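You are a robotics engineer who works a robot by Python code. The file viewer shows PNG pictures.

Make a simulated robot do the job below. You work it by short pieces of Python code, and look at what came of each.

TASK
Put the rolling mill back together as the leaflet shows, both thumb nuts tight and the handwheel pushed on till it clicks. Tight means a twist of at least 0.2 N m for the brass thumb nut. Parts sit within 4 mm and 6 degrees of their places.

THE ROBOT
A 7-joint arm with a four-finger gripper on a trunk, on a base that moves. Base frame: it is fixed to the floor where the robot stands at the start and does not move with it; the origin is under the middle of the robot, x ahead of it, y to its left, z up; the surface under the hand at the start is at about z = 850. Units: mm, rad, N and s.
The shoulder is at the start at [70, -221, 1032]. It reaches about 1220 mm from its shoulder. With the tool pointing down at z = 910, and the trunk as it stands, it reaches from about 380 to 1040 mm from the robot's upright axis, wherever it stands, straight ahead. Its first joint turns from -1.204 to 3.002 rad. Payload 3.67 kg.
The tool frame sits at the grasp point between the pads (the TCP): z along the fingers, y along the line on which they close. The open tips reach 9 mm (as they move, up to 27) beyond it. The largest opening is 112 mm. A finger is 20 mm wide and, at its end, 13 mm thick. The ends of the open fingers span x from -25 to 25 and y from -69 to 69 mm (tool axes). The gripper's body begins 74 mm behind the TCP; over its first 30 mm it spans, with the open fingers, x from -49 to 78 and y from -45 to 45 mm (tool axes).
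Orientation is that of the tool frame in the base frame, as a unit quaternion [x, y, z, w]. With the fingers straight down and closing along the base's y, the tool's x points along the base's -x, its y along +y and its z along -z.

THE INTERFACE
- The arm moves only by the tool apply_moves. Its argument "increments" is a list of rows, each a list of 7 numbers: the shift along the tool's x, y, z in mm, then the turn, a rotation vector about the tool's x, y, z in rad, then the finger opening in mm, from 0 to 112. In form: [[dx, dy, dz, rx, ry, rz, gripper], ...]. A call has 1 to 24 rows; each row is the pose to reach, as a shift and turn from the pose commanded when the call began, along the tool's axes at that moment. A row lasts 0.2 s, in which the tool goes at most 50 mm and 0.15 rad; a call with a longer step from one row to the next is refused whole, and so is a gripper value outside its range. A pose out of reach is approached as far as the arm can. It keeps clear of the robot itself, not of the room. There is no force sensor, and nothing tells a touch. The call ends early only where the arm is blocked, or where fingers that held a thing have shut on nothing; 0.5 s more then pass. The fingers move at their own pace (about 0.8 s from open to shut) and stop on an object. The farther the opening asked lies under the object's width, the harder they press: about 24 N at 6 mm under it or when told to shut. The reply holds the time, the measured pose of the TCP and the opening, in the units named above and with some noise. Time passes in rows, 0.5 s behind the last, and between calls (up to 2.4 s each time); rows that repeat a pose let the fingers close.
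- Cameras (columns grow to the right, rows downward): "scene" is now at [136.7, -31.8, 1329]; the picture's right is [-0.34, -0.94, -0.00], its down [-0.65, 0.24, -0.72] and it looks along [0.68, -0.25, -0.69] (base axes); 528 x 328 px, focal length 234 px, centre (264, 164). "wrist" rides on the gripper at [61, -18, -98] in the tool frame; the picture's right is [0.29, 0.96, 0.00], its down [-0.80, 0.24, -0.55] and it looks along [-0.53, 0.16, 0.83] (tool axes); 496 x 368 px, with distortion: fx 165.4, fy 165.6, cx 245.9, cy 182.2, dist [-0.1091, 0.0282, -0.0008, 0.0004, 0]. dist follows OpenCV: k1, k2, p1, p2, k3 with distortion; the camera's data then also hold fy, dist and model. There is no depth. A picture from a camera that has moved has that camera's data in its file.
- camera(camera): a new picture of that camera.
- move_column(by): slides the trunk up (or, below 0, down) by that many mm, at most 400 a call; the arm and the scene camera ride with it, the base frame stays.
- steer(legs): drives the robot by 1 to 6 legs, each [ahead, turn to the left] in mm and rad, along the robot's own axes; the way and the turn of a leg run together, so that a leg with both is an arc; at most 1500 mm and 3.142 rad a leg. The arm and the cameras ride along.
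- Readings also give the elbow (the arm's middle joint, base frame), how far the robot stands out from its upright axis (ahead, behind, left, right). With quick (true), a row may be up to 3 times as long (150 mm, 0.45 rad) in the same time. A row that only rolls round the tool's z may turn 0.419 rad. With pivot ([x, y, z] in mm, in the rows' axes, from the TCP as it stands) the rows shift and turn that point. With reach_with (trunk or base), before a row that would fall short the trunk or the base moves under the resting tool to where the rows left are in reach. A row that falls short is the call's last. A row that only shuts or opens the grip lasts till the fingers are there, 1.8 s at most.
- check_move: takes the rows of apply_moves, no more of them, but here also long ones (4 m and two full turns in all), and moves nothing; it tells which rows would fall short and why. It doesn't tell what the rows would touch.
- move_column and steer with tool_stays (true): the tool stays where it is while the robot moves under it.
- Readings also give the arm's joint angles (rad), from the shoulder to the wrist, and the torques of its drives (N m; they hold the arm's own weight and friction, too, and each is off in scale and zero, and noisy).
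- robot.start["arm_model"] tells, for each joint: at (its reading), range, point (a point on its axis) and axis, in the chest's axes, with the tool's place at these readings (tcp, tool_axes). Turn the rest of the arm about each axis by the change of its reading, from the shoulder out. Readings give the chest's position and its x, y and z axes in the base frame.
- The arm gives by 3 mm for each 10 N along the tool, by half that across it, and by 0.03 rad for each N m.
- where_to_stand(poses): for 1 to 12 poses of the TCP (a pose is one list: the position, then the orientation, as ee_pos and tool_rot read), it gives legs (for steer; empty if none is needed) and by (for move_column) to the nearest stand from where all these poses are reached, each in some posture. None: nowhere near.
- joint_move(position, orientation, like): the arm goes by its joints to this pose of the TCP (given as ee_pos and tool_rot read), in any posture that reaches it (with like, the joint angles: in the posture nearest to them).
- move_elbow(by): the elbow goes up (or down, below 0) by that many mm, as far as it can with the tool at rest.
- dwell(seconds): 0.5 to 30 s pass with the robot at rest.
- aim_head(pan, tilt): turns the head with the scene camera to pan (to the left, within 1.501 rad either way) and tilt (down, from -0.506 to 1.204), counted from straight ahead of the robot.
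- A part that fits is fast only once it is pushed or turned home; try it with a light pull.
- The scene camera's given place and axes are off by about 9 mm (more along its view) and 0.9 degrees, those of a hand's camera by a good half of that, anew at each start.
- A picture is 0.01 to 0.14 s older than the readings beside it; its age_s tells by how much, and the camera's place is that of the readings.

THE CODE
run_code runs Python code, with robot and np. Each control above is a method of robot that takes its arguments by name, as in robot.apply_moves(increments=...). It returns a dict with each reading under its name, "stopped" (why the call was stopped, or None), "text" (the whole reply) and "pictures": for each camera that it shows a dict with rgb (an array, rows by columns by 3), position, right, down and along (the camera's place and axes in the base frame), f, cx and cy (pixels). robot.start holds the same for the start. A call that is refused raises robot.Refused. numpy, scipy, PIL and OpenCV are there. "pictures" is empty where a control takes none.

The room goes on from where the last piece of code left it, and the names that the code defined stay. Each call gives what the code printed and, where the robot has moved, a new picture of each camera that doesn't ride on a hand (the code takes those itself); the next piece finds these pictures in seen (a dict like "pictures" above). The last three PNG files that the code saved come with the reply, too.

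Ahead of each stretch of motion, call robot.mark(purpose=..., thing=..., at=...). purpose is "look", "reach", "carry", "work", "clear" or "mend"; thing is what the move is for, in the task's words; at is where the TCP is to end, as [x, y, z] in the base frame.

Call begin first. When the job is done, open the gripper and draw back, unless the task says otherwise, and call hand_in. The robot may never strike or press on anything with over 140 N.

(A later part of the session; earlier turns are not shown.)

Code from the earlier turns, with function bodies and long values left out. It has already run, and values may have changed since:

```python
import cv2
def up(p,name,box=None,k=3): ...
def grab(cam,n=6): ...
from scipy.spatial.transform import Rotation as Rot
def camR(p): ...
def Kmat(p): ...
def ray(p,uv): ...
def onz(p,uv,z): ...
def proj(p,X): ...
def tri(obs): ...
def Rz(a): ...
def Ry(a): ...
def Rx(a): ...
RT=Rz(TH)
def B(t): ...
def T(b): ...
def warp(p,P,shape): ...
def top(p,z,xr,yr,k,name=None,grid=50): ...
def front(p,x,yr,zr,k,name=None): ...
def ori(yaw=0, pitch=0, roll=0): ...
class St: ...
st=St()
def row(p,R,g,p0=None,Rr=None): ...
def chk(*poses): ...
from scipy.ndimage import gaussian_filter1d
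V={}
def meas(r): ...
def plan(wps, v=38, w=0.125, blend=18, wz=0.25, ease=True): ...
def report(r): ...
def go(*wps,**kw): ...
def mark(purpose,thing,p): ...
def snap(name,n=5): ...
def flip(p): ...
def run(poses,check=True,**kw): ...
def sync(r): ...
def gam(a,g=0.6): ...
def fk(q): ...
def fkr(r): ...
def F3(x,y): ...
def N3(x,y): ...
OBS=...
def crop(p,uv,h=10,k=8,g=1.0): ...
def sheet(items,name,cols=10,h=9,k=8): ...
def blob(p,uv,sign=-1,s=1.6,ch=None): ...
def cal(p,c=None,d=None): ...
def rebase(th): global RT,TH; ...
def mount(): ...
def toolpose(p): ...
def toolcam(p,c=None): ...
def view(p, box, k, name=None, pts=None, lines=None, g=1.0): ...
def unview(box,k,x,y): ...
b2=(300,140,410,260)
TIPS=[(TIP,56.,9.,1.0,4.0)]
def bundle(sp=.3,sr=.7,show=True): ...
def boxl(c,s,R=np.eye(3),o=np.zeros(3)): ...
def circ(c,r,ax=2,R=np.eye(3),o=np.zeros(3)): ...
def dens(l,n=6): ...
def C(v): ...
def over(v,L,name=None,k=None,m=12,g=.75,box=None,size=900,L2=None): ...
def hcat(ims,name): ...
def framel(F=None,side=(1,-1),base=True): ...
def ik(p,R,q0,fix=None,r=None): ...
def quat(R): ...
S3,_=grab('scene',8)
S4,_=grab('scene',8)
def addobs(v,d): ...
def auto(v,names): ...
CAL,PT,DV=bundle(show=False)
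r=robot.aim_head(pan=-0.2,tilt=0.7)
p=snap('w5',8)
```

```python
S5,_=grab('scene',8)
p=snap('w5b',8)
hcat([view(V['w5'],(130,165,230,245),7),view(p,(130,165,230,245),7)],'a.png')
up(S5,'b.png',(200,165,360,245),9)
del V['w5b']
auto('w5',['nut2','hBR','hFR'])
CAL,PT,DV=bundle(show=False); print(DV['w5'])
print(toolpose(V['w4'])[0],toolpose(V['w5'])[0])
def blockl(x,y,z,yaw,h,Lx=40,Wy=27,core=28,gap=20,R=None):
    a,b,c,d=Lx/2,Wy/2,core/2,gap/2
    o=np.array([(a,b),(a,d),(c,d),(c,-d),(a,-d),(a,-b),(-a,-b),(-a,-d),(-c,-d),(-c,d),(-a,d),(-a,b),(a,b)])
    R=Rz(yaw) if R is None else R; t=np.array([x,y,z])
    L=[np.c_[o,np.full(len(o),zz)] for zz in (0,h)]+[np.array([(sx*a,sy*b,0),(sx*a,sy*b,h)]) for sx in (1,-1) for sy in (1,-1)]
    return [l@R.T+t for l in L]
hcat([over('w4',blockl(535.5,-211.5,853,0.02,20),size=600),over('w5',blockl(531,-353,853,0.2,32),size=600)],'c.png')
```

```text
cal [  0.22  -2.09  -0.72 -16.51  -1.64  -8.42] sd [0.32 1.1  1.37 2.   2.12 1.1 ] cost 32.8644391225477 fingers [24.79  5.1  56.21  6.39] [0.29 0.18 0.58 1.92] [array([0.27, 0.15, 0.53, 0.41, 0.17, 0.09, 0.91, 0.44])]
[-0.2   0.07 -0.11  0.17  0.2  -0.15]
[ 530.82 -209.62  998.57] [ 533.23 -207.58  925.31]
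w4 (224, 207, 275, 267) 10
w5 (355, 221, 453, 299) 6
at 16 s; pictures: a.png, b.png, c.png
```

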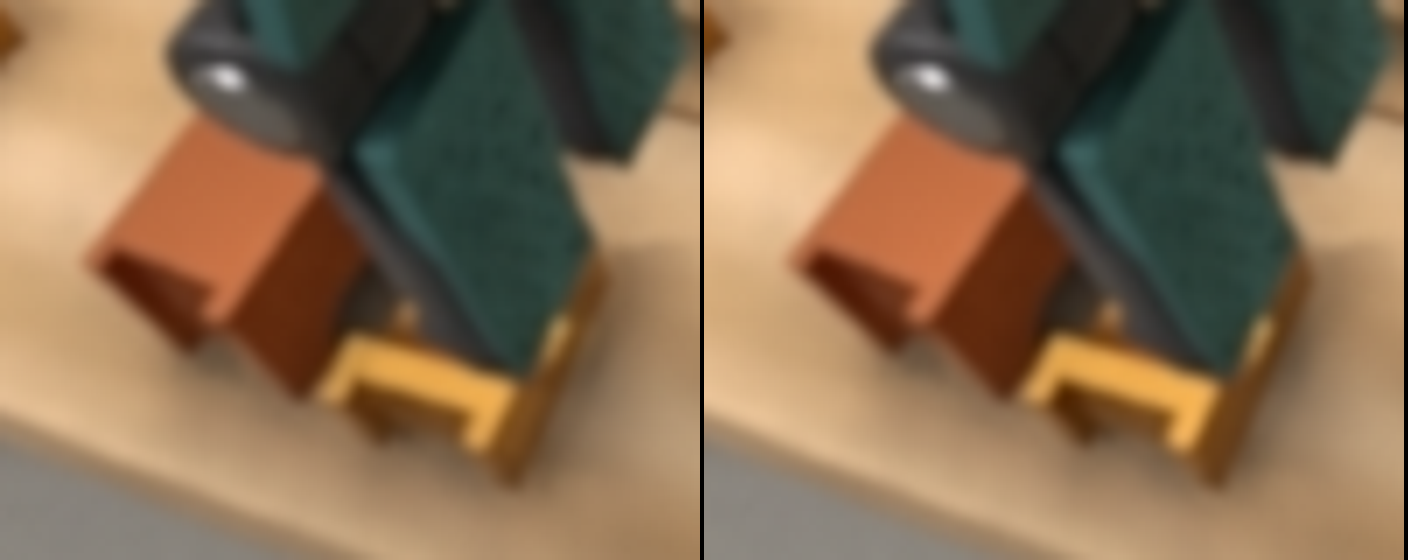

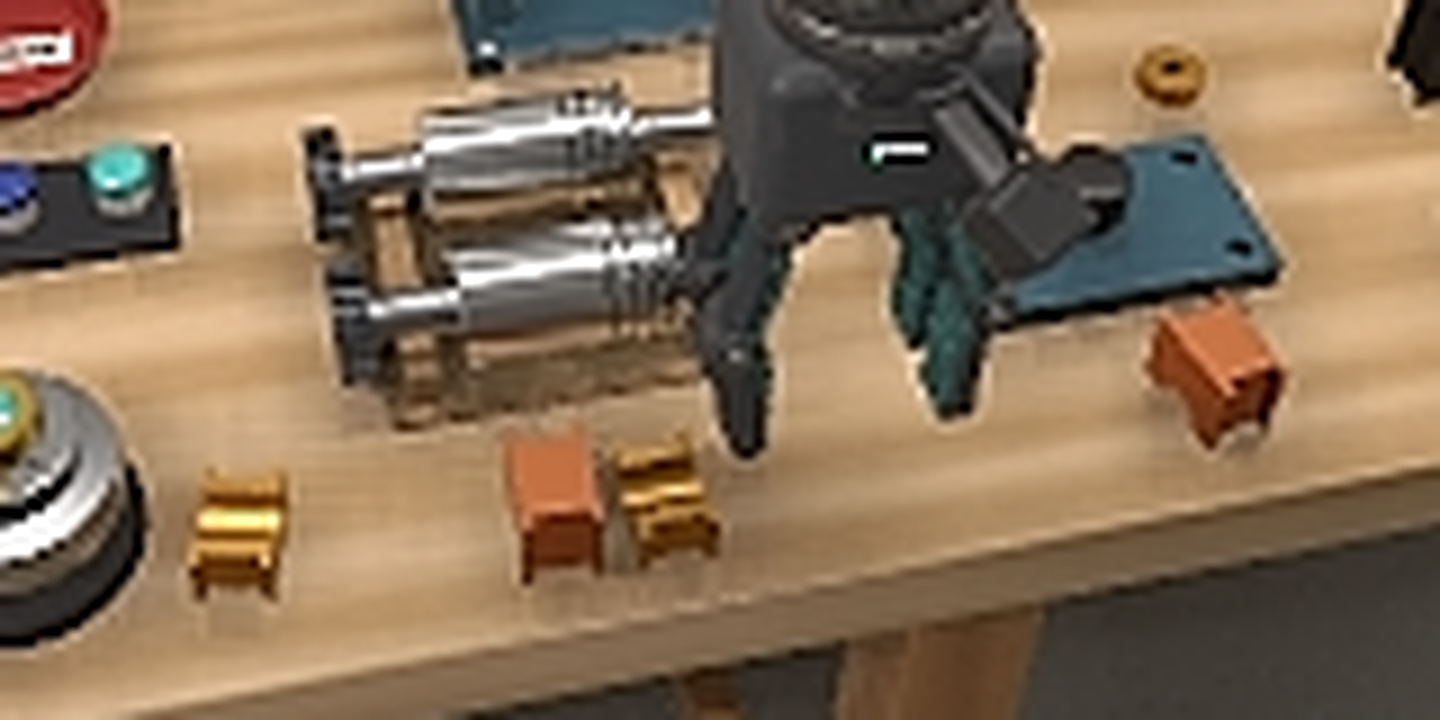

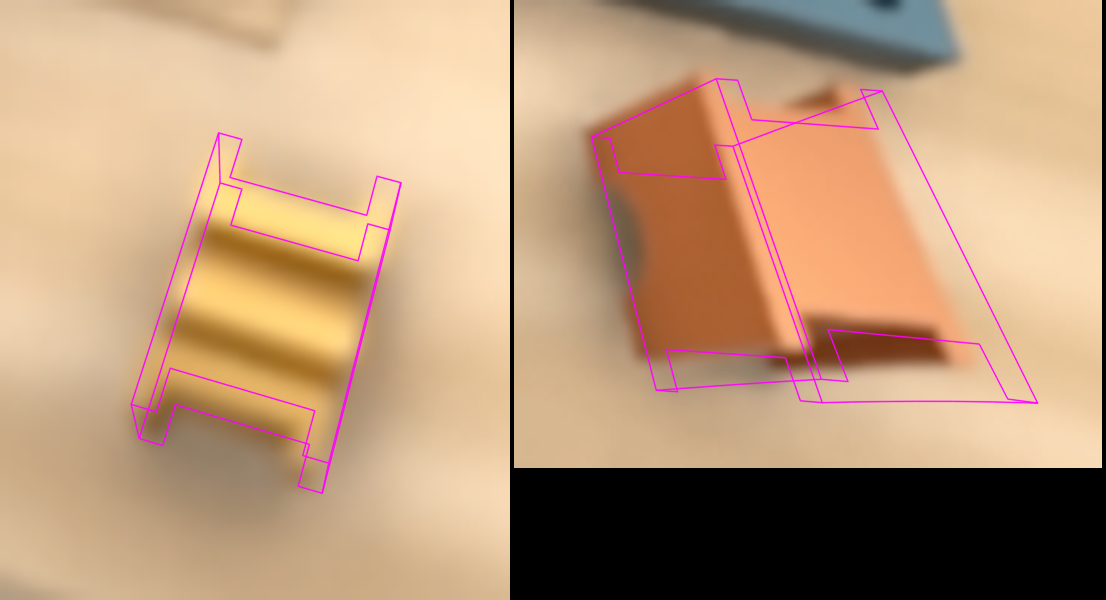

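```python
import scipy.sparse as sp, time
# solids are lists of convex prisms: (planes n, d) with n.x<=d
def prism(poly,lo,hi,ax=2):
    poly=np.array(poly,float); i,j=[k for k in range(3) if k!=ax]; c=poly.mean(0); N=[];D=[]
    for a,b in zip(poly,np.roll(poly,-1,0)):
        n=np.array([b[1]-a[1],a[0]-b[0]]); n/=np.linalg.norm(n)
        if n@(a-c)<0: n=-n
        v=np.zeros(3); v[i],v[j]=n; N.append(v); D.append(n@a)
    e=np.eye(3)[ax]; N+=[e,-e]; D+=[hi,-lo]
    Vt=np.zeros((2*len(poly),3)); Vt[:,i]=np.tile(poly[:,0],2); Vt[:,j]=np.tile(poly[:,1],2); Vt[:,ax]=np.repeat([lo,hi],len(poly))
    return [np.array(N),np.array(D),Vt]
def bx(x0,x1,y0,y1,z0,z1): return prism([(x0,y0),(x1,y0),(x1,y1),(x0,y1)],z0,z1)
def cyl(c,r,lo,hi,ax=2,n=16,ph=0):
    t=np.arange(n)*2*np.pi/n+ph; rr=r*2/(1+np.cos(np.pi/n)) if n>6 else r
    return prism(np.c_[c[0]+rr*np.cos(t),c[1]+rr*np.sin(t)],lo,hi,ax)
def place(S,R,t):
    t=np.array(t,float); return [[n@R.T,d+(n@R.T)@t,v@R.T+t] for n,d,v in S]
def blocks(kind,h,Lx,Wy,core,gap,r=8.5,dep=8.5):
    a,b,c,d=Lx/2,Wy/2,core/2,gap/2
    S=[bx(min(sx*c,sx*a),max(sx*c,sx*a),min(sy*d,sy*b),max(sy*d,sy*b),0,h) for sx in (1,-1) for sy in (1,-1)]
    S+=[bx(r,c,-b,b,0,h),bx(-c,-r,-b,b,0,h)]
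    t=np.linspace(0,np.pi,6); xs=r*np.cos(t); zs=dep*np.sin(t)
    for k in range(5):
        lo=zs[k:k+2] if kind in 'od' else [0,0]; hi=h-zs[k:k+2] if kind in 'gd' else [h,h]
        S.append(prism([(xs[k],lo[0]),(xs[k],hi[0]),(xs[k+1],hi[1]),(xs[k+1],lo[1])],-b,b,1))
    return S
def rays(p,U):
    x=cv2.undistortPointsIter(U.reshape(-1,1,2).astype(float),Kmat(p),np.array(p.get('dist',np.zeros(5)),float),None,None,(cv2.TERM_CRITERIA_COUNT,30,0))[:,0]
    return (np.c_[x,np.ones(len(x))]@(RT.T@camR(p)).T).astype(np.float32)
def cast(S,o,Dr):
    best=np.full(len(Dr),1e9,np.float32); fid=np.full(len(Dr),-1); k=0; Dn=Dr/np.linalg.norm(Dr,axis=1)[:,None]
    for n,d,vt in S:
        c=vt.mean(0)-o; rad=np.linalg.norm(vt-vt.mean(0),axis=1).max()
        ii=np.nonzero(c@c-(Dn@c)**2<rad*rad*1.02)[0]
        if len(ii):
            den=Dr[ii]@n.T.astype(np.float32); den[np.abs(den)<1e-9]=1e-9; t=(d-n@o).astype(np.float32)/den
            ti=np.where(den<0,t,-1e9); j=ti.argmax(1); t0=ti[np.arange(len(j)),j]; t1=np.where(den>0,t,1e9).min(1)
            ok=(t0<t1)&(t0>0)&(t0<best[ii]); best[ii[ok]]=t0[ok]; fid[ii[ok]]=k+j[ok]
        k+=len(d)
    return fid
def groups(S):
    N=np.vstack([s[0] for s in S]); D=np.concatenate([s[1] for s in S]); g=np.arange(len(D))
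    for i in range(len(D)):
        m=np.nonzero((N[:i]@N[i]>.99999)&(np.abs(D[:i]-D[i])<.02))[0]
        if len(m): g[i]=g[m[0]]
    return g
def fingermask(p,dil=3):
    a=p['rgb'].astype(int); m=((a[...,1]>a[...,0]+8)&(a[...,1]>=a[...,2]-3)&(a[...,1]<140))|((a.max(2)-a.min(2)<12)&(a.max(2)<85))
    m=cv2.morphologyEx(m.astype(np.uint8),cv2.MORPH_OPEN,np.ones((3,3)))
    n,lab=cv2.connectedComponents(cv2.dilate(m,np.ones((3,3)))); m=(lab==lab[360,248])
    return cv2.dilate(m.astype(np.uint8),np.ones((2*dil-1,2*dil-1)))>0
SIG=1.0; SS=4
class RV:
    def __init__(s,p,S,mask=None,band=3,sig=None):
        s.sig=sig or SIG; s.p=p; H,W=p['rgb'].shape[:2]
        uv=proj(p,B(np.vstack([a[2] for a in S]))); m=band+5
        s.x0,s.y0=np.maximum(np.floor(uv.min(0)).astype(int)-m,0); s.x1,s.y1=np.minimum(np.ceil(uv.max(0)).astype(int)+m,[W,H])
        s.h,s.w=s.y1-s.y0,s.x1-s.x0
        X,Y=np.meshgrid(s.x0-.5+(np.arange(s.w*SS)+.5)/SS,s.y0-.5+(np.arange(s.h*SS)+.5)/SS)
        U=np.stack([X,Y],-1)+(np.random.default_rng(0).random(X.shape+(2,))-.5)/SS
        s.D=rays(p,U); s.o=T(p['position']); s.pix=((np.arange(s.h*SS)//SS)[:,None]*s.w+(np.arange(s.w*SS)//SS)[None]).ravel()
        s.I=p['rgb'][s.y0:s.y1,s.x0:s.x1].astype(np.float32); s.g=groups(S)
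        fid=cast(S,s.o,s.D); cov=np.bincount(s.pix,fid>=0,s.h*s.w).reshape(s.h,s.w)/SS**2
        s.M=cv2.dilate((cov>0).astype(np.uint8),cv2.getStructuringElement(cv2.MORPH_ELLIPSE,(2*band+1,2*band+1)))>0
        ok=np.ones_like(s.M) if mask is None else ~mask[s.y0:s.y1,s.x0:s.x1]
        s.M&=ok
        out=((cv2.GaussianBlur(cov,(0,0),s.sig)<.03)&ok).astype(np.float32)
        bl=lambda a:cv2.GaussianBlur(a,(0,0),1.5)+1e-3*cv2.GaussianBlur(a,(0,0),5)
        s.bg=bl(s.I*out[...,None])/(bl(out)[...,None]+1e-9); s.wt=np.ones(s.M.sum())
    def res(s,S,upd=False):
        fid=cast(S,s.o,s.D); gid=np.where(fid>=0,s.g[fid],-1); u,inv=np.unique(np.r_[-1,gid],return_inverse=True); inv=inv[1:]
        A=np.bincount(s.pix*len(u)+inv,minlength=s.h*s.w*len(u)).reshape(s.h,s.w,len(u)).astype(np.float32)/SS**2
        A=gaussian_filter1d(gaussian_filter1d(A,s.sig,axis=0,mode='nearest'),s.sig,axis=1,mode='nearest')
        y=(s.I-A[...,:1]*s.bg)[s.M]; a=A[s.M][:,1:]; aw=a*s.wt[:,None]
        mean=(a.T@s.I[s.M])/(a.sum(0)[:,None]+1e-6); lam=.15
        c=np.linalg.solve(aw.T@a+lam*np.eye(a.shape[1]),aw.T@y+lam*mean); e=a@c-y
        if upd:
            n=np.linalg.norm(e,axis=1); s.wt=1/(1+(n/max(12,2.5*np.median(n)))**2); s.syn=A[...,:1]*s.bg+A[...,1:]@c
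        return (e*np.sqrt(s.wt)[:,None]).ravel()
def fit(items,P,free,iters=6,prior=None,name=None,quiet=False):
    # items: (camera, solid function of P, mask)
    P=dict(P); step={k:(.012 if k.startswith(('yaw','rx','ry','rz')) else .25) for k in free}; P0=dict(P)
    for it in range(iters):
        rv=[RV(p,f(P),m) for p,f,m in items]
        for v,(p,f,m) in zip(rv,items): v.res(f(P),True)
        S0_=[f(P) for p,f,m in items]; e0=[v.res(S) for v,S in zip(rv,S0_)]; J=[]
        for k in free:
            col=[]
            for v,(p,f,m),e,Sx in zip(rv,items,e0,S0_):
                Sa=f({**P,k:P[k]+step[k]})
                if all(np.allclose(a[2],b[2],rtol=0,atol=1e-7) for a,b in zip(Sa,Sx)): col.append(0*e); continue
                col.append((v.res(Sa)-v.res(f({**P,k:P[k]-step[k]})))/2)
            J.append(np.concatenate(col))
        J=np.array(J).T; e=np.concatenate(e0); s2=(e**2).mean()*25
        sc=np.array([step[k] for k in free]); w=np.array([(step[k]/(prior or {}).get(k,step[k]*30))**2 for k in free])
        H=J.T@J/s2+np.diag(w); d=-np.linalg.solve(H,J.T@e/s2+w*np.array([P[k]-P0[k] for k in free])/sc)
        d=np.clip(d*1.2,-7,7)
        for k,x in zip(free,d): P[k]+=x*step[k]
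        if np.abs(d).max()<.15: break
    sd=np.sqrt(np.diag(np.linalg.inv(H)))*sc
    if not quiet: print('rms %.1f it %d last %.2f'%(np.sqrt((e**2).mean()),it,np.abs(d).max()),' '.join(('%s=%.3f(%.3f)' if step[k]<.1 else '%s=%.2f(%.2f)')%(k,P[k],x) for k,x in zip(free,sd)))
    if name:
        ims=[]
        for v in rv:
            a=np.vstack([np.rot90(v.I,2),np.rot90(np.where(v.M[...,None],v.syn,v.I*.5),2)]); k=min(900/a.shape[0],1500/len(rv)/a.shape[1])
            ims.append(cv2.resize(np.clip(a,0,255).astype(np.uint8),None,fx=k,fy=k,interpolation=cv2.INTER_CUBIC))
        hcat(ims,name)
    return P
def blk(n):
    k=n[0]
    return lambda P: place(blocks(k,P['h'+k],P['Lx'],P['Wy'],P['core'],P['gap'],P['r'+k],P['dep'+k]),Rz(P['yaw'+n]),(P['x'+n],P['y'+n],P['zt']))
P=dict(zt=853,Lx=39,Wy=26,core=28,gap=19.5,hg=20,ho=31,hd=42,rg=8.5,ro=8.5,rd=8.5,depg=8,depo=7,depd=7,xo2=533,yo2=-351,yawo2=.2,xg2=535.5,yg2=-211,yawg2=.02,xo1=527,yo1=-114,yawo1=0)
t0=time.time()
FM={v:fingermask(V[v]) for v in V}
P=fit([(C(v),blk('o2'),FM[v]) for v in ['w2','w3','w4','w5']],P,['zt','Lx','Wy','core','gap','ho','ro','depo','xo2','yo2','yawo2'],10,name='a.png'); print(time.time()-t0)
P=fit([(C(v),blk('g2'),FM[v]) for v in ['w2','w3','w4']],P,['hg','rg','depg','xg2','yg2','yawg2'],10,name='b.png')
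P=fit([(C(v),blk('o1'),FM[v]) for v in ['w2','w4','w5']],P,['xo1','yo1','yawo1'],10,name='c.png')
```

```text
rms 5.0 it 9 last 0.47 zt=851.11(0.23) Lx=37.21(0.08) Wy=27.22(0.10) core=29.59(0.09) gap=18.32(0.15) ho=30.75(0.22) ro=9.96(0.42) depo=10.56(0.43) xo2=533.40(0.05) yo2=-351.26(0.06) yawo2=0.195(0.002)
32.52387499809265
rms 6.1 it 7 last 0.15 hg=18.19(0.20) rg=8.23(0.07) depg=6.44(0.38) xg2=534.28(0.06) yg2=-211.36(0.09) yawg2=-0.022(0.003)
rms 4.6 it 5 last 0.06 xo1=529.27(0.05) yo1=-114.21(0.05) yawo1=-0.044(0.003)
at 16 s; pictures: a.png, b.png, c.png
```

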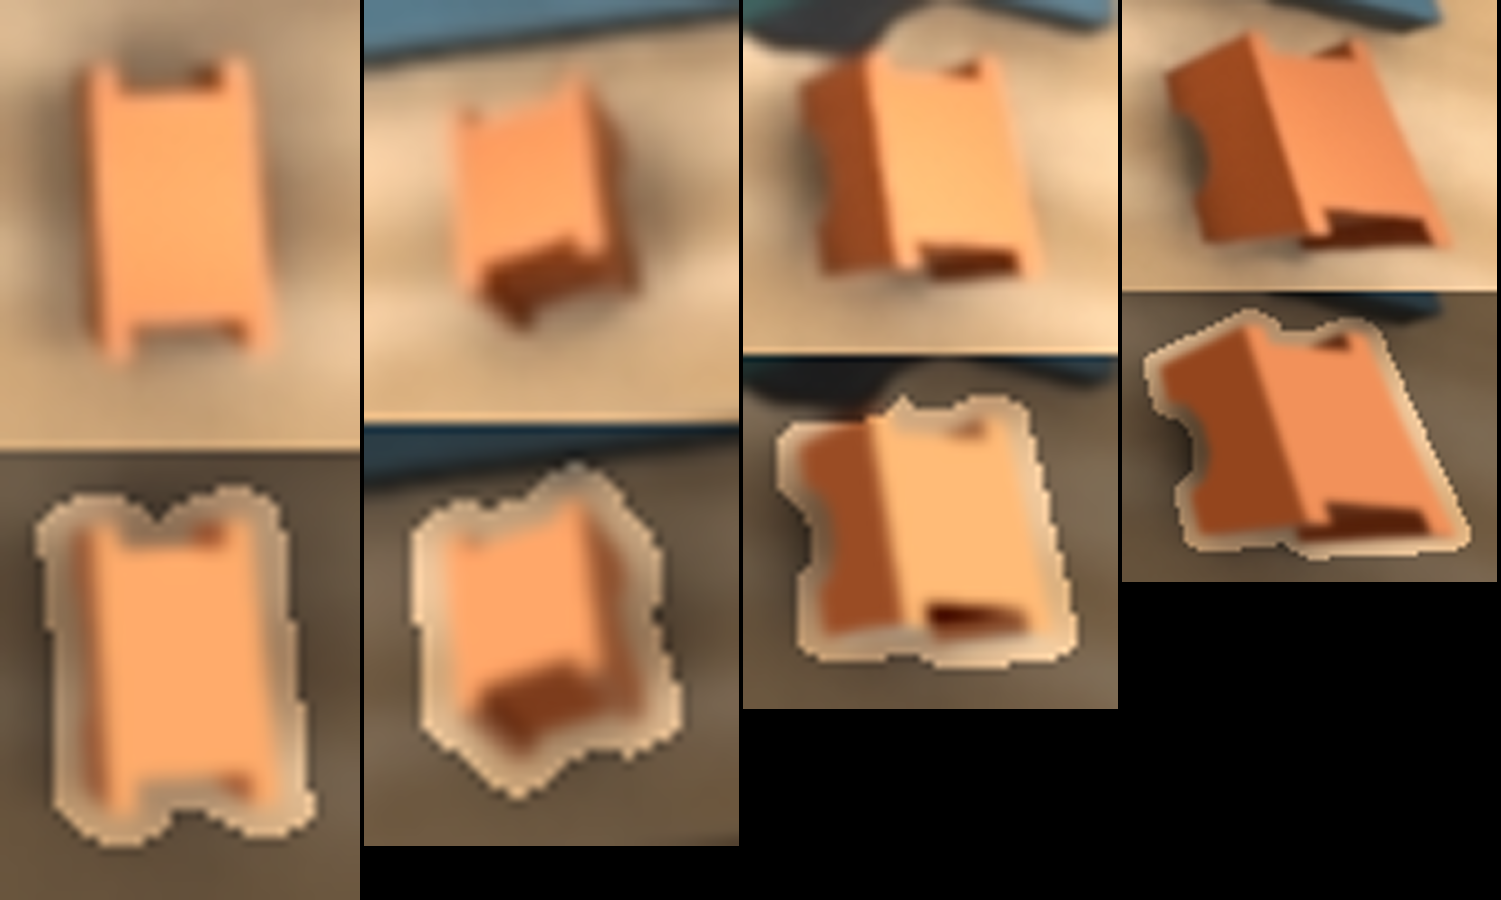

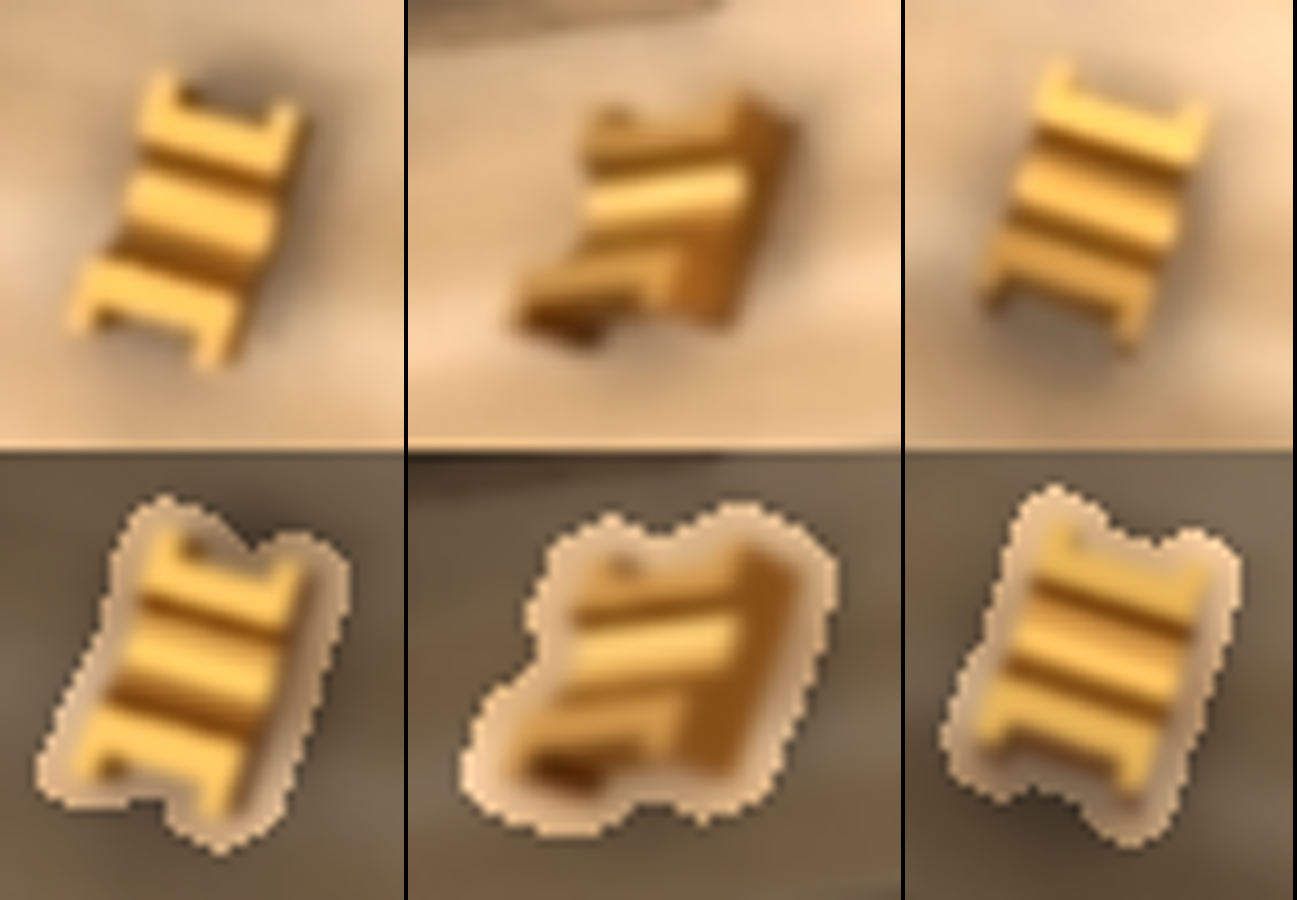

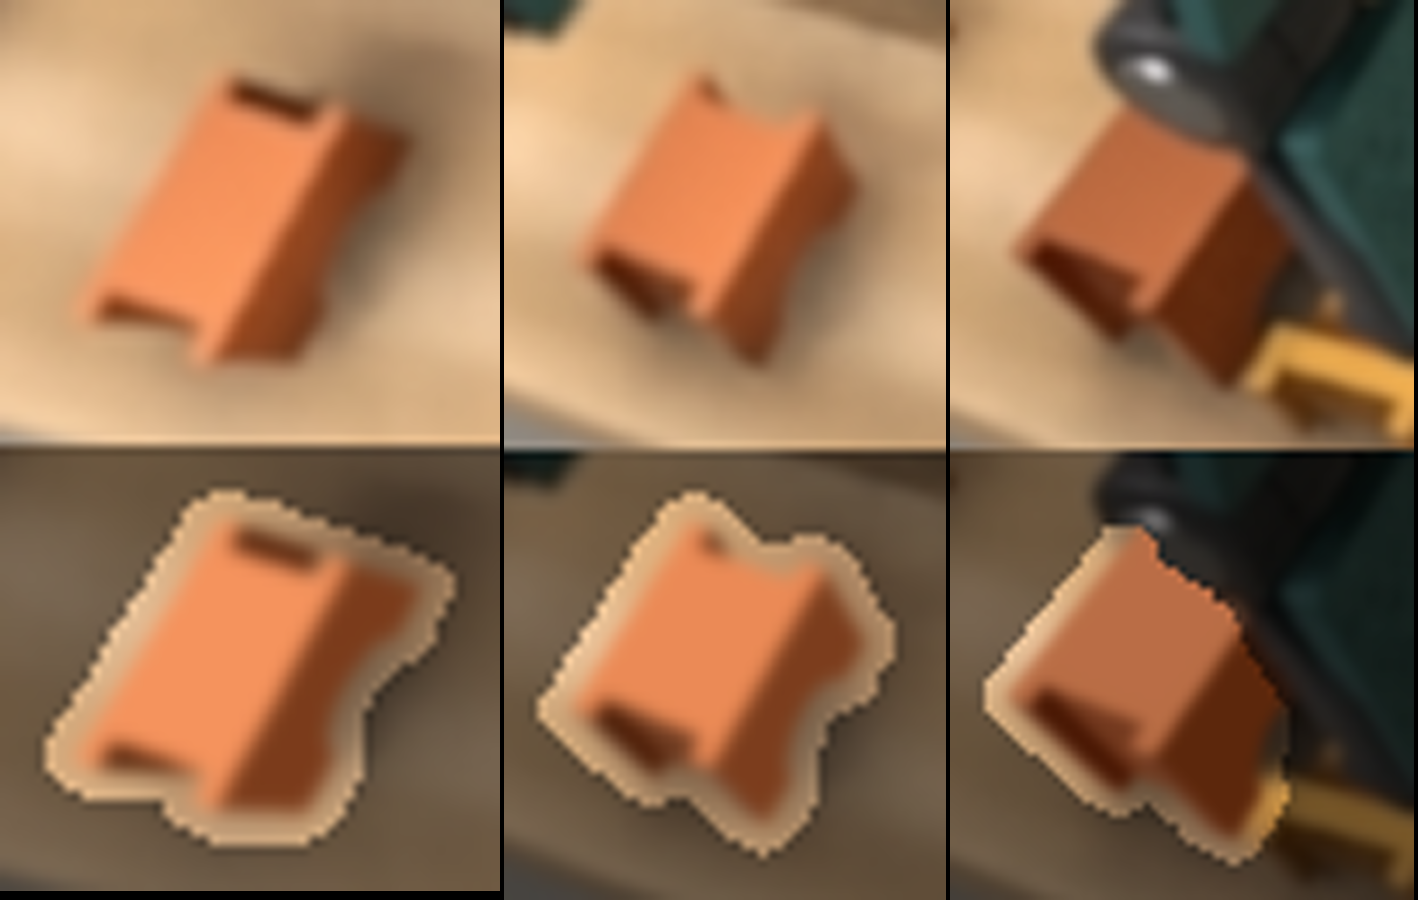

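```python
print(T(onz(C('w5'),unview((130,165,230,245),7,490,452),869.3)),T(onz(C('w5'),unview((130,165,230,245),7,318,395),869.3)))
P.update(xg2=529,yg2=-155,yawg2=0)
P=fit([(C('w5'),lambda P:blk('g2')(P)+blk('o1')(P),FM['w5'])],P,['xg2','yg2','yawg2'],10,name='a.png')
def frames(P,side=(1,-1),base=True,z0=None):
    S=[]; a,b=P['fa'],P['fb']
    for sy in side:
        for sx in (1,-1):
            S.append(bx(sx*a-P['px']/2,sx*a+P['px']/2,sy*b-P['py']/2,sy*b+P['py']/2,z0 or P['zb'],P['ztop']))
            long=sx*sy<0
            S.append(cyl((sx*a,sy*b),P['rs'] if long else P['rp'],P['ztop'],P['ztop']+(P['hs'] if long else P['hp']),2,10))
        if not z0: S.append(bx(-a+P['px']/2,a-P['px']/2,sy*b-P['py']/2,sy*b+P['py']/2,P['zb'],P['zs']))
    if base and not z0: S.append(bx(-P['bx'],P['bx'],-P['by'],P['by'],P['zt'],P['zb']))
    return place(S,Rz(P['yawf']),(P['xf'],P['yf'],0))
P.update(xf=797,yf=-194,yawf=0,fa=24,fb=53.3,px=18,py=18,ztop=978,zb=861,zs=881,bx=48,by=67,rs=3,rp=3,hs=27,hp=8)
P=fit([(C(v),frames,FM[v] if v!='w0' and v!='w2' else FM['w1']) for v in ['w0','w1','w2']],P,['xf','yf','yawf','fa','fb','px','py','ztop','zs','zb','bx','by','rs','hs','hp'],5,name='b.png')
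P.update(xg1=540,yg1=-10,yawg1=-.2)
P=fit([(C(v),blk('g1'),None) for v in ['w0','w2','w5']],P,['xg1','yg1','yawg1','hg'],10,name='c.png')
```

```text
[ 507.55 -165.84  869.3 ] [ 507.26 -138.28  869.3 ]
rms 4.9 it 9 last 1.21 xg2=526.28(0.08) yg2=-152.19(0.11) yawg2=0.009(0.006)
rms 7.7 it 4 last 0.53 xf=796.86(0.06) yf=-193.95(0.05) yawf=-0.001(0.001) fa=24.13(0.04) fb=52.89(0.07) px=15.90(0.12) py=17.31(0.14) ztop=978.44(0.18) zs=883.35(0.45) zb=861.46(0.27) bx=48.92(0.15) by=66.98(0.11) rs=3.55(0.11) hs=28.35(0.48) hp=10.82(0.38)
rms 6.9 it 9 last 0.05 xg1=543.62(0.06) yg1=-11.66(0.11) yawg1=-0.234(0.004) hg=18.56(0.14)
at 16 s; pictures: a.png, b.png, c.png
```

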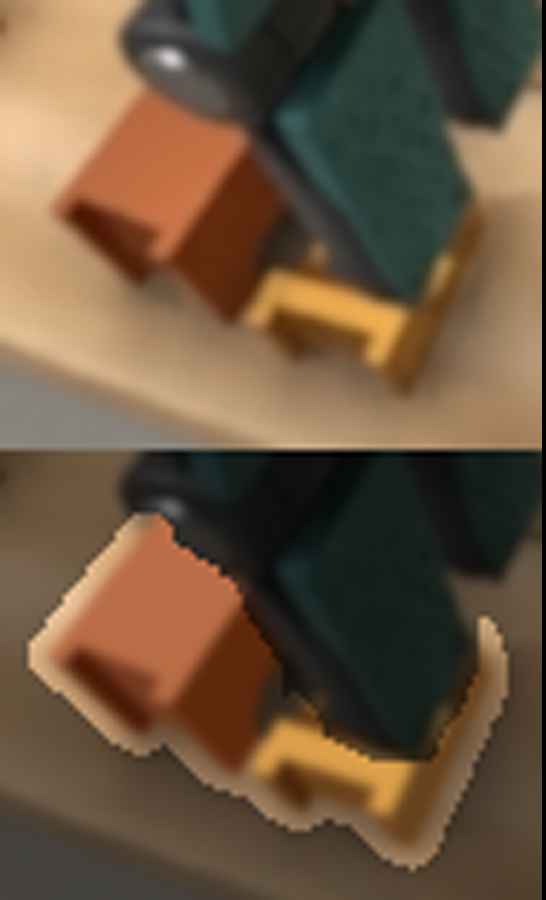

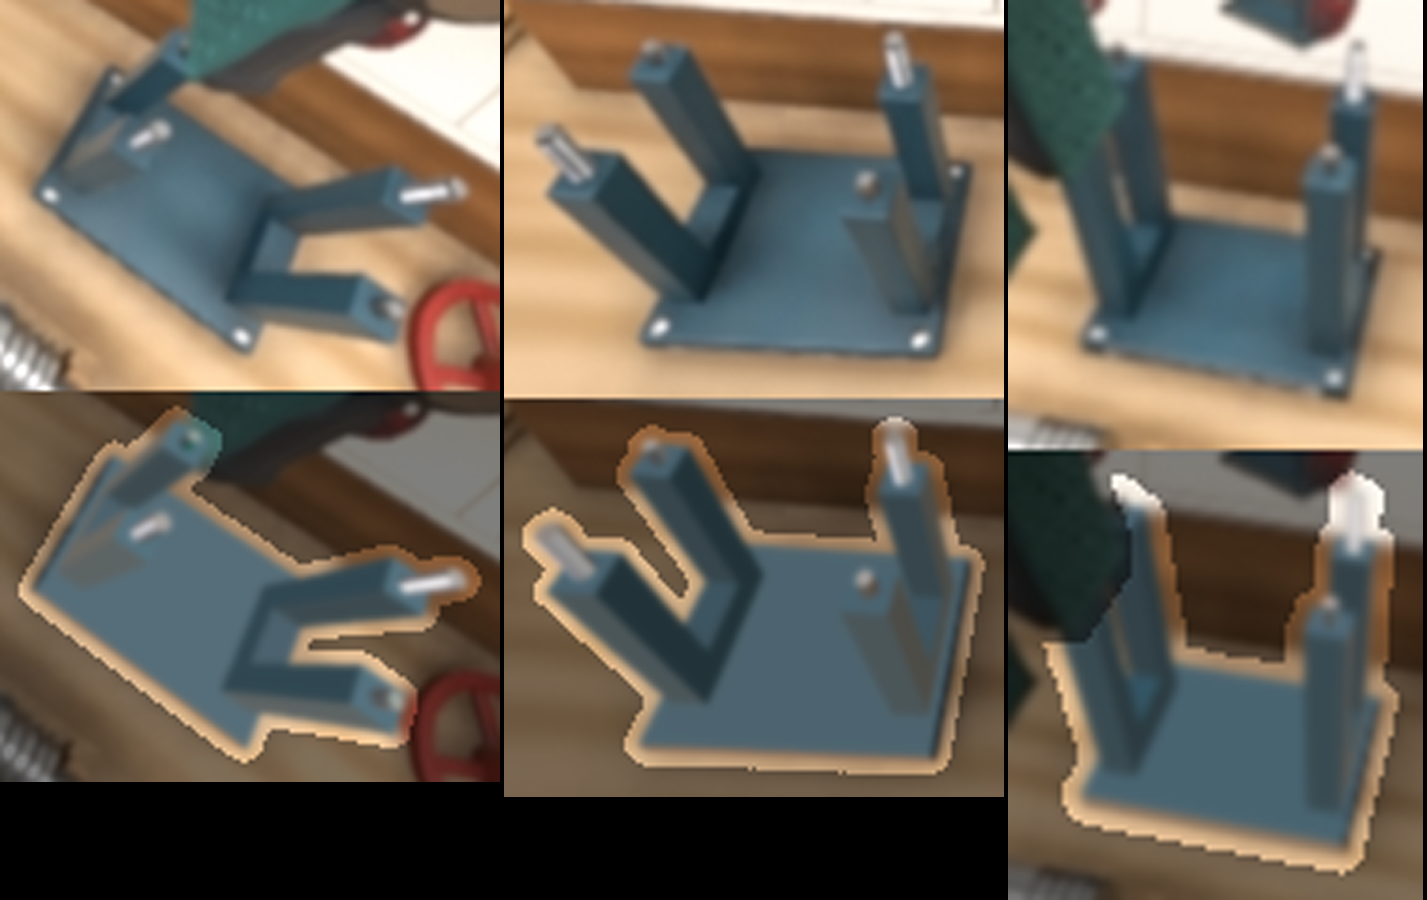

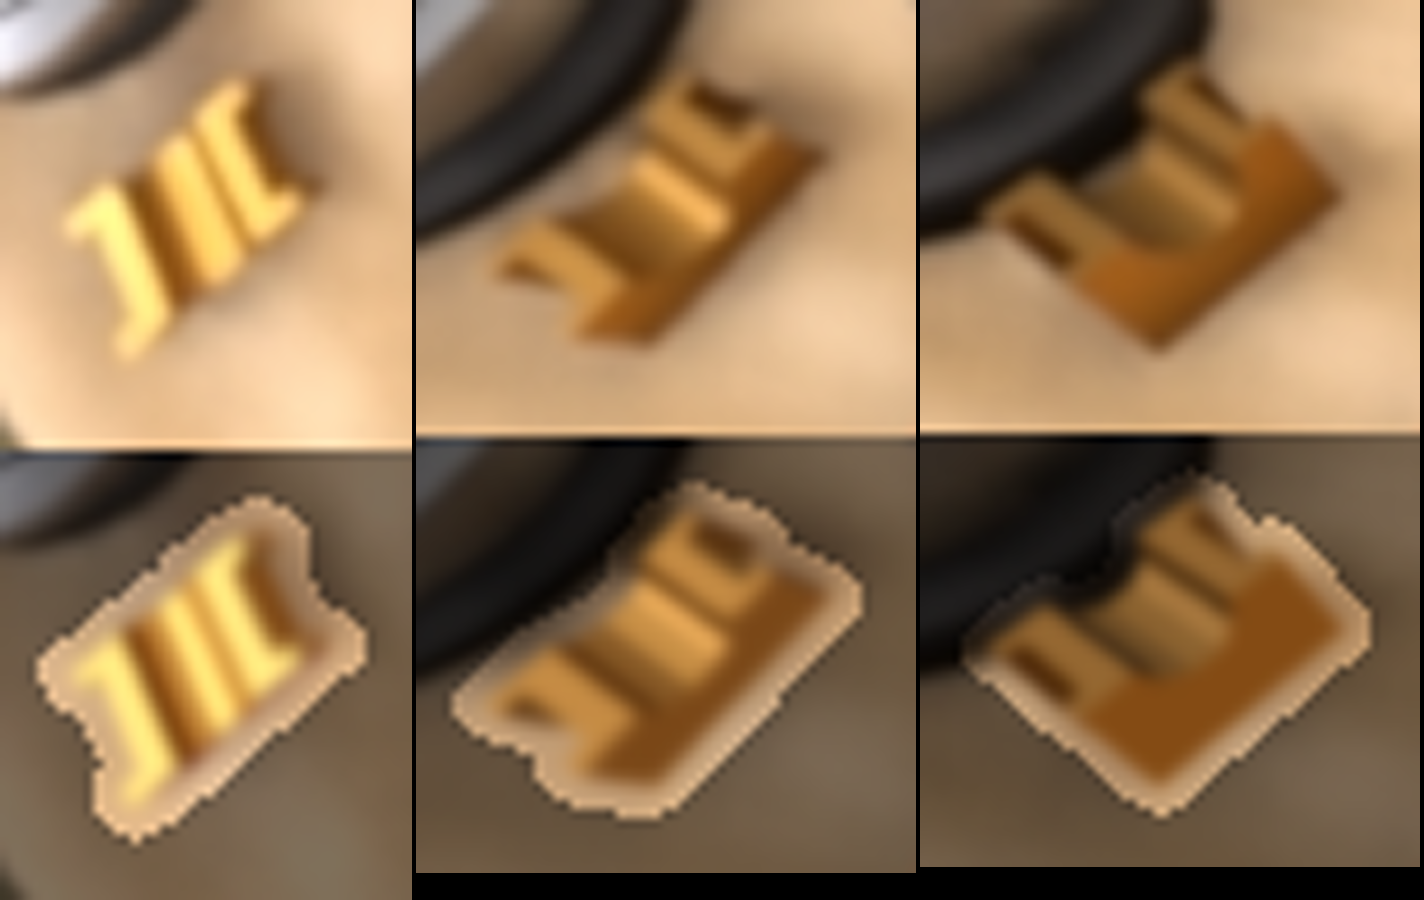

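```python
b=(200,150,320,260); nan=(np.nan,np.nan)
TIPS.append((np.array([unview(b,10,47,692),unview(b,10,157,500),unview(b,10,198,392),unview(b,10,282,218),unview(b,10,765,908),nan,unview(b,10,840,562),nan]),28.,23.,1.,10.))
CAL,PT,DV=bundle(show=False)
tc=toolcam(V['w5'])
def onplane(p,uv,ax,val):
    v=ray(p,uv); o=np.array(p['position']); return o+v*(val-o[ax])/v[ax]
for a in [(765,908),(850,948),(940,952),(965,895),(1085,768),(1160,710)]: print(onplane(tc,unview(b,10,*a),0,25))
print('open');
for a in [(229,1062),(300,1092),(445,1097),(480,1052),(825,880),(985,838)]: print(onplane(tc,unview(b2,10,*a),0,25))
# palm pivots, symmetric
for x in (26,28,30,32,34): print(x,onplane(tc,F3(1018,327),0,x),onplane(tc,F3(382,238),0,x),onplane(tc,F3(878,323),0,x-6),onplane(tc,F3(520,272),0,x-6))
```

```text
cal [  0.22  -2.05  -0.73 -16.48  -1.59  -8.35] sd [0.31 1.07 1.35 1.99 2.11 1.07] cost 41.17511425800305 fingers [24.74  5.11 56.19  6.31 28.29 22.14] [0.27 0.16 0.55 1.86 0.3  1.97] [array([0.25, 0.13, 0.51, 0.44, 0.17, 0.08, 0.94, 0.44]), array([0.6 , 1.41, 0.27, 0.41, 0.36, 0.  , 0.08, 0.  ])]
[ 25.   -28.19  20.49]
[ 25.   -35.1   23.99]
[ 25.   -40.66  19.17]
[ 25.   -39.31   6.66]
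[ 25.   -39.9  -16.53]
[ 25.   -40.93 -25.02]
open
[ 25.   -56.06   5.67]
[ 25.   -61.41   7.56]
[ 25.   -67.98   1.8 ]
[ 25.   -65.95  -6.4 ]
[ 25.   -66.95 -34.32]
[ 25.   -69.23 -40.57]
26 [ 26.   -27.91 -79.86] [ 26.    28.91 -79.69] [ 20.   -17.9  -74.77] [ 20.    19.21 -74.53]
28 [ 28.   -27.42 -80.85] [ 28.    26.33 -80.69] [ 22.   -17.94 -75.86] [ 22.    17.45 -75.63]
30 [ 30.   -26.93 -81.85] [ 30.    23.75 -81.69] [ 24.   -17.98 -76.95] [ 24.    15.68 -76.73]
32 [ 32.   -26.44 -82.84] [ 32.    21.17 -82.69] [ 26.   -18.03 -78.04] [ 26.    13.91 -77.83]
34 [ 34.   -25.95 -83.83] [ 34.    18.59 -83.7 ] [ 28.   -18.07 -79.13] [ 28.    12.14 -78.94]
at 16 s; pictures: none, as the robot has not moved
```

```python
def snap(name,n=5):
    p,_=grab('wrist',n); p['tp']=st.mp.copy(); p['tR']=st.mR.copy(); p['cp']=st.p.copy(); p['cR']=st.R.copy(); p['open']=st.last['opening']; p['q']=st.last['joint angles']; V[name]=p
    FM[name]=fingermask(p); a,R=toolpose(p); st.ap,st.aR=a,R
    print(name,'tool',a,'minus cmd',a-st.p,'rot mrad',(Rot.from_matrix(R@st.R.T).as_rotvec()*1000).round(1),'fk-cam',fkr(st.last)[0]-a)
    return p
mark('reach','brass bearing block',(526.3,-152.2,884.5))
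go(((527,-175,901),ori(),33),((526,-164,898.5),ori(),33),((526,-153.5,898.5),ori(),33),v=11,blend=5)
p=snap('w6'); view(p,(150,130,330,270),7,'a.png');
```

```text
t 18.3 cmd [ 526.  -153.5  898.5] err [-0.25  0.99  1.  ] rot mrad [-1.  4.  1.] open 33.2 stopped None
   q [2.571, 0.18, 0.304, 2.318, -0.81, -0.436, 0.904] tau [32.55, -1.23, 3.4, -7.27, -0.23, -0.56, -0.44] chest z 1132.9
w6 tool [ 526.79 -152.42  898.34] minus cmd [ 0.79  1.08 -0.16] rot mrad [0.7 5.2 3.4] fk-cam [ 0.65 -0.94  1.35]
at 18 s; pictures: scene, a.png
```

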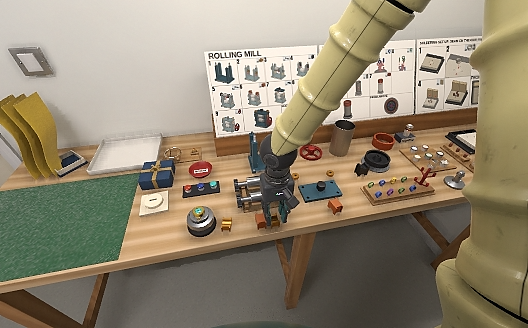

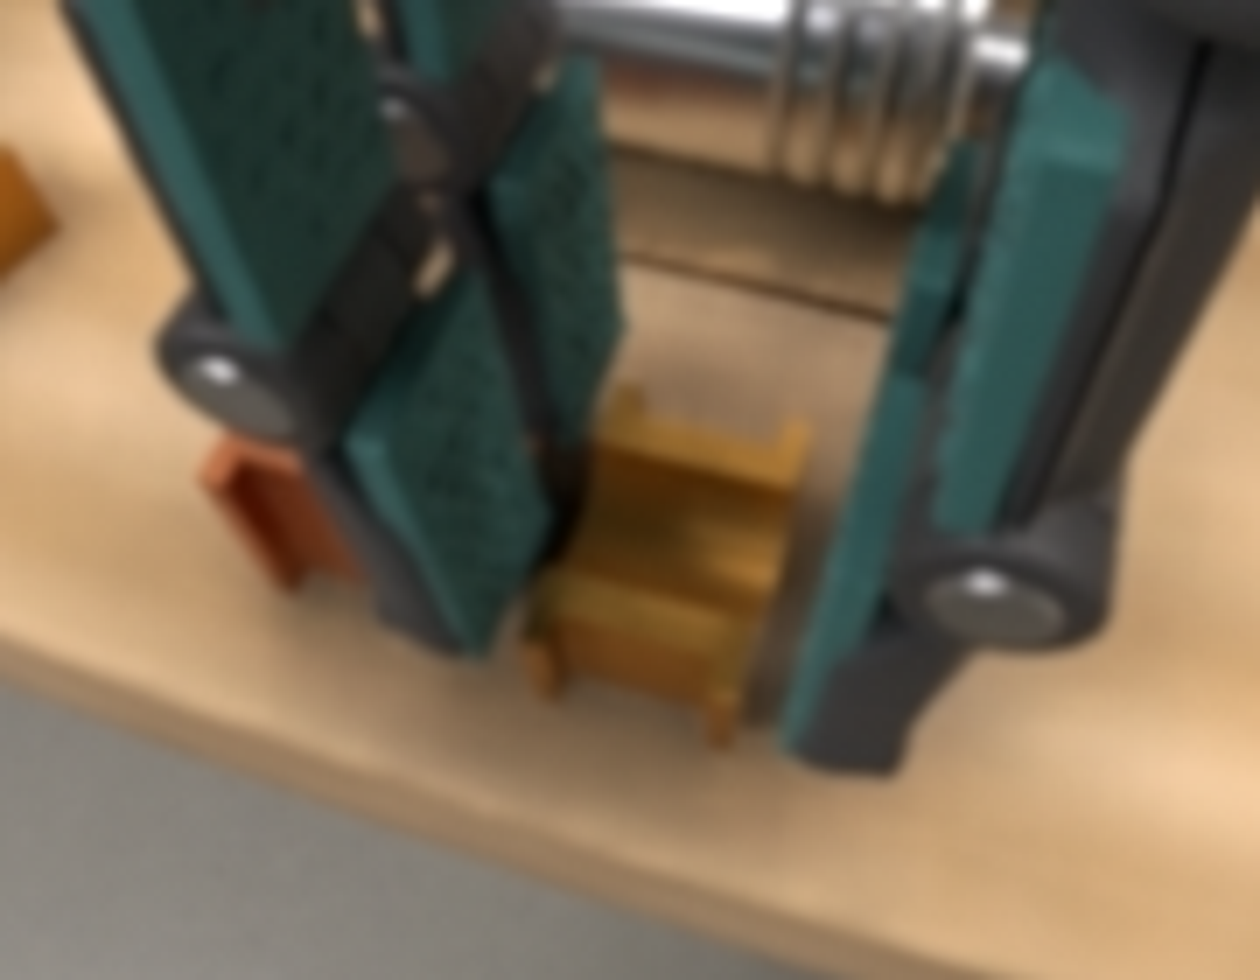

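```python
P=fit([(C('w6'),blk('g2'),FM['w6'])],P,['xg2','yg2','yawg2'],8,name='a.png')
Q=fit([(C('w6'),blk('g2'),FM['w6'])],P,['xg2','yg2','yawg2','Lx','Wy','core','gap','hg','rg','depg'],8,name='b.png')
hcat([over('w6',blockl(P['xg2'],P['yg2'],P['zt'],P['yawg2'],P['hg'],P['Lx'],P['Wy'],P['core'],P['gap']),L2=blockl(P['xo1'],P['yo1']+5,P['zt'],0,P['ho'],P['Lx'],P['Wy'],P['core'],P['gap']),size=1200)],'c.png')
```

```text
rms 8.3 it 5 last 0.13 xg2=526.22(0.14) yg2=-150.36(0.16) yawg2=-0.003(0.009)
rms 7.1 it 7 last 4.95 xg2=522.54(0.36) yg2=-151.41(0.22) yawg2=-0.023(0.009) Lx=32.28(0.77) Wy=26.47(0.57) core=23.11(0.49) gap=21.60(0.47) hg=25.32(0.81) rg=8.97(0.31) depg=1.47(1.53)
w6 (164, 151, 278, 249) 10
at 18 s; pictures: a.png, b.png, c.png
```

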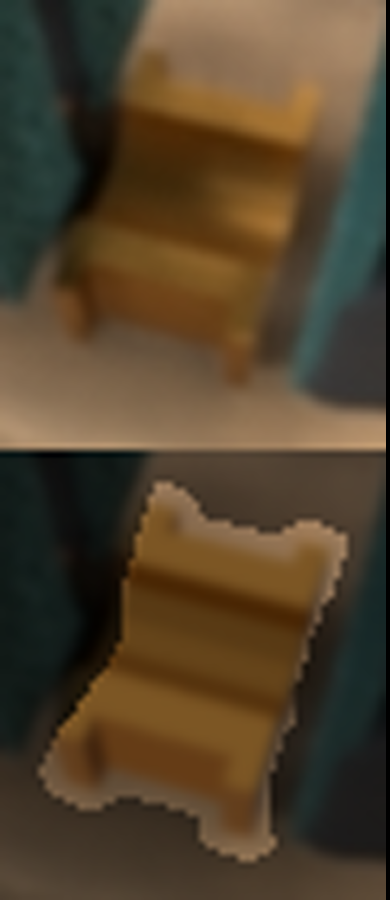

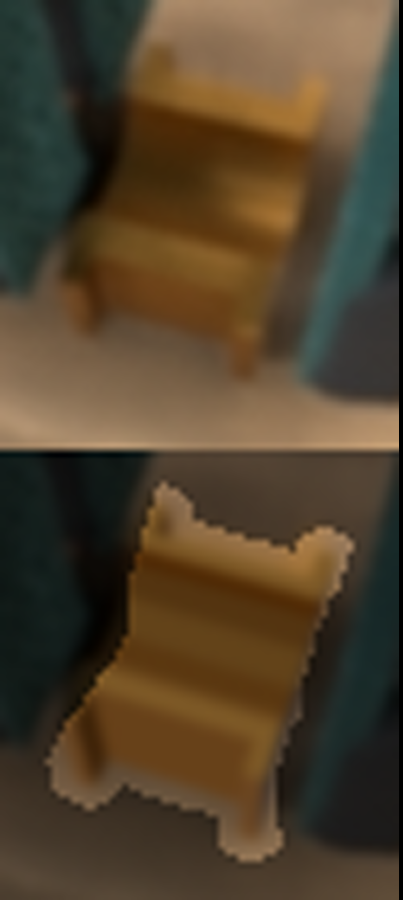

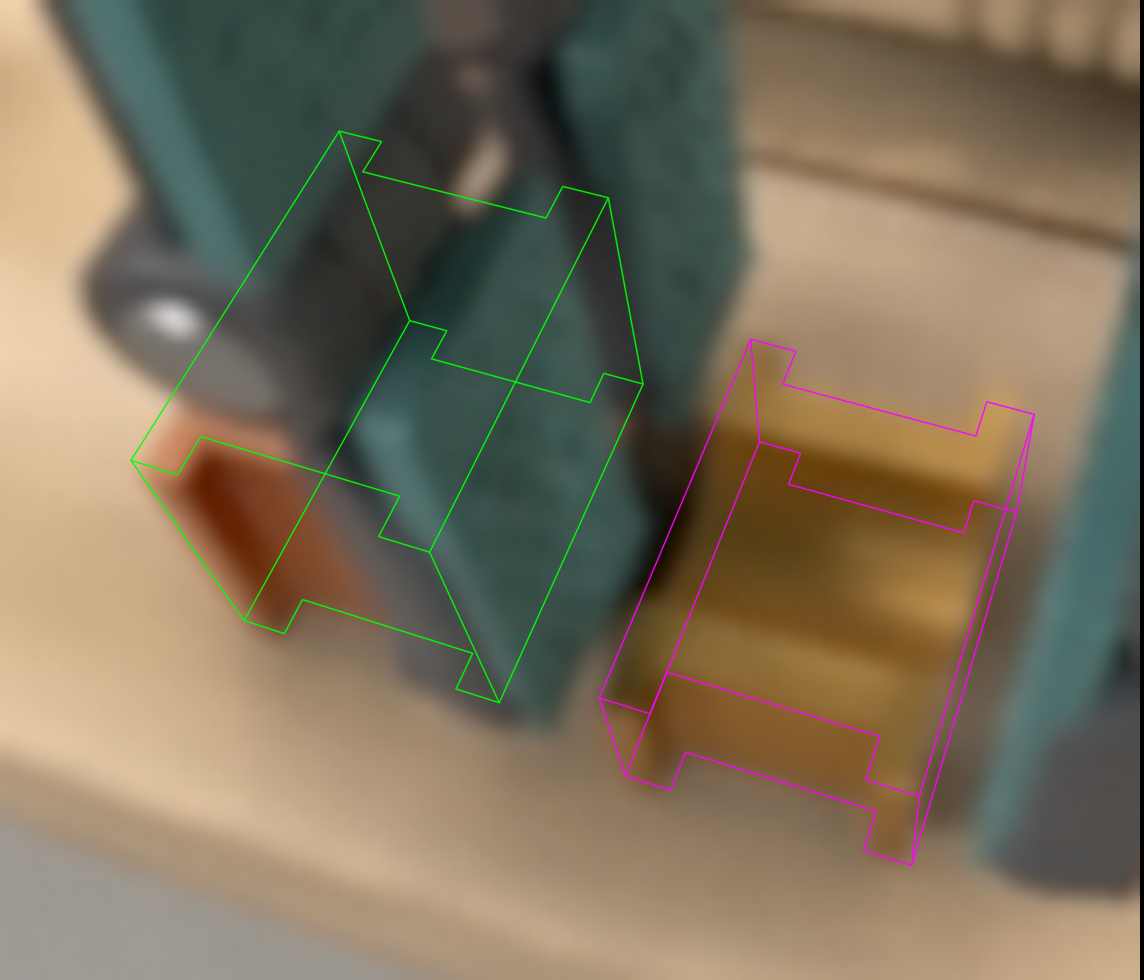

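```python
def grip(g): return run([(st.p,st.R,g)],check=False)
go(((525.5,-152.2,885),ori(),33),v=9)
grip(18)
p=snap('w7'); i1=view(p,(170,130,320,270),5)
mark('carry','brass bearing block',(796.9,-246.9,936))
go(((530,-156,965),ori(),18),((720,-235,1045),ori(),18),((796,-248,1045),ori(),18),((796,-248,1022),ori(),18))
p=snap('w8'); hcat([i1,view(p,(170,130,320,270),5)],'a.png'); view(p,(0,0,496,368),3,'b.png');
```

```text
t 19.2 cmd [ 525.5 -152.2  885. ] err [0.9  0.24 7.1 ] rot mrad [8. 1. 1.] open 32.4 stopped None
   q [2.555, 0.171, 0.298, 2.318, -0.813, -0.41, 0.906] tau [25.42, -4.03, 2.53, -4.49, -0.29, -0.03, -0.36] chest z 1132.6
t 19.8 cmd [ 525.5 -152.2  885. ] err [1.23 1.96 5.2 ] rot mrad [8. 1. 1.] open 26.0 stopped None
   q [2.553, 0.168, 0.297, 2.316, -0.815, -0.407, 0.908] tau [27.58, -1.81, 2.83, -5.24, -0.35, -0.8, -0.34] chest z 1132.2
w7 tool [ 527.01 -150.1   888.58] minus cmd [1.51 2.1  3.58] rot mrad [8.4 3.7 4. ] fk-cam [ 0.34 -0.54  1.17]
t 22.7 cmd [ 796. -248. 1022.] err [-1.66  1.04 -0.3 ] rot mrad [-0.  2.  1.] open 26.0 stopped None
   q [2.416, 0.386, 0.417, 1.628, -0.667, -1.011, 0.457] tau [47.18, -6.87, 11.07, -13.14, -0.24, -0.5, -0.34] chest z 1132.1
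w8 tool [ 795.62 -247.93 1021.14] minus cmd [-0.38  0.07 -0.86] rot mrad [2.5 4.  3.3] fk-cam [-0.42  1.74  0.98]
at 23 s; pictures: scene, a.png, b.png
```

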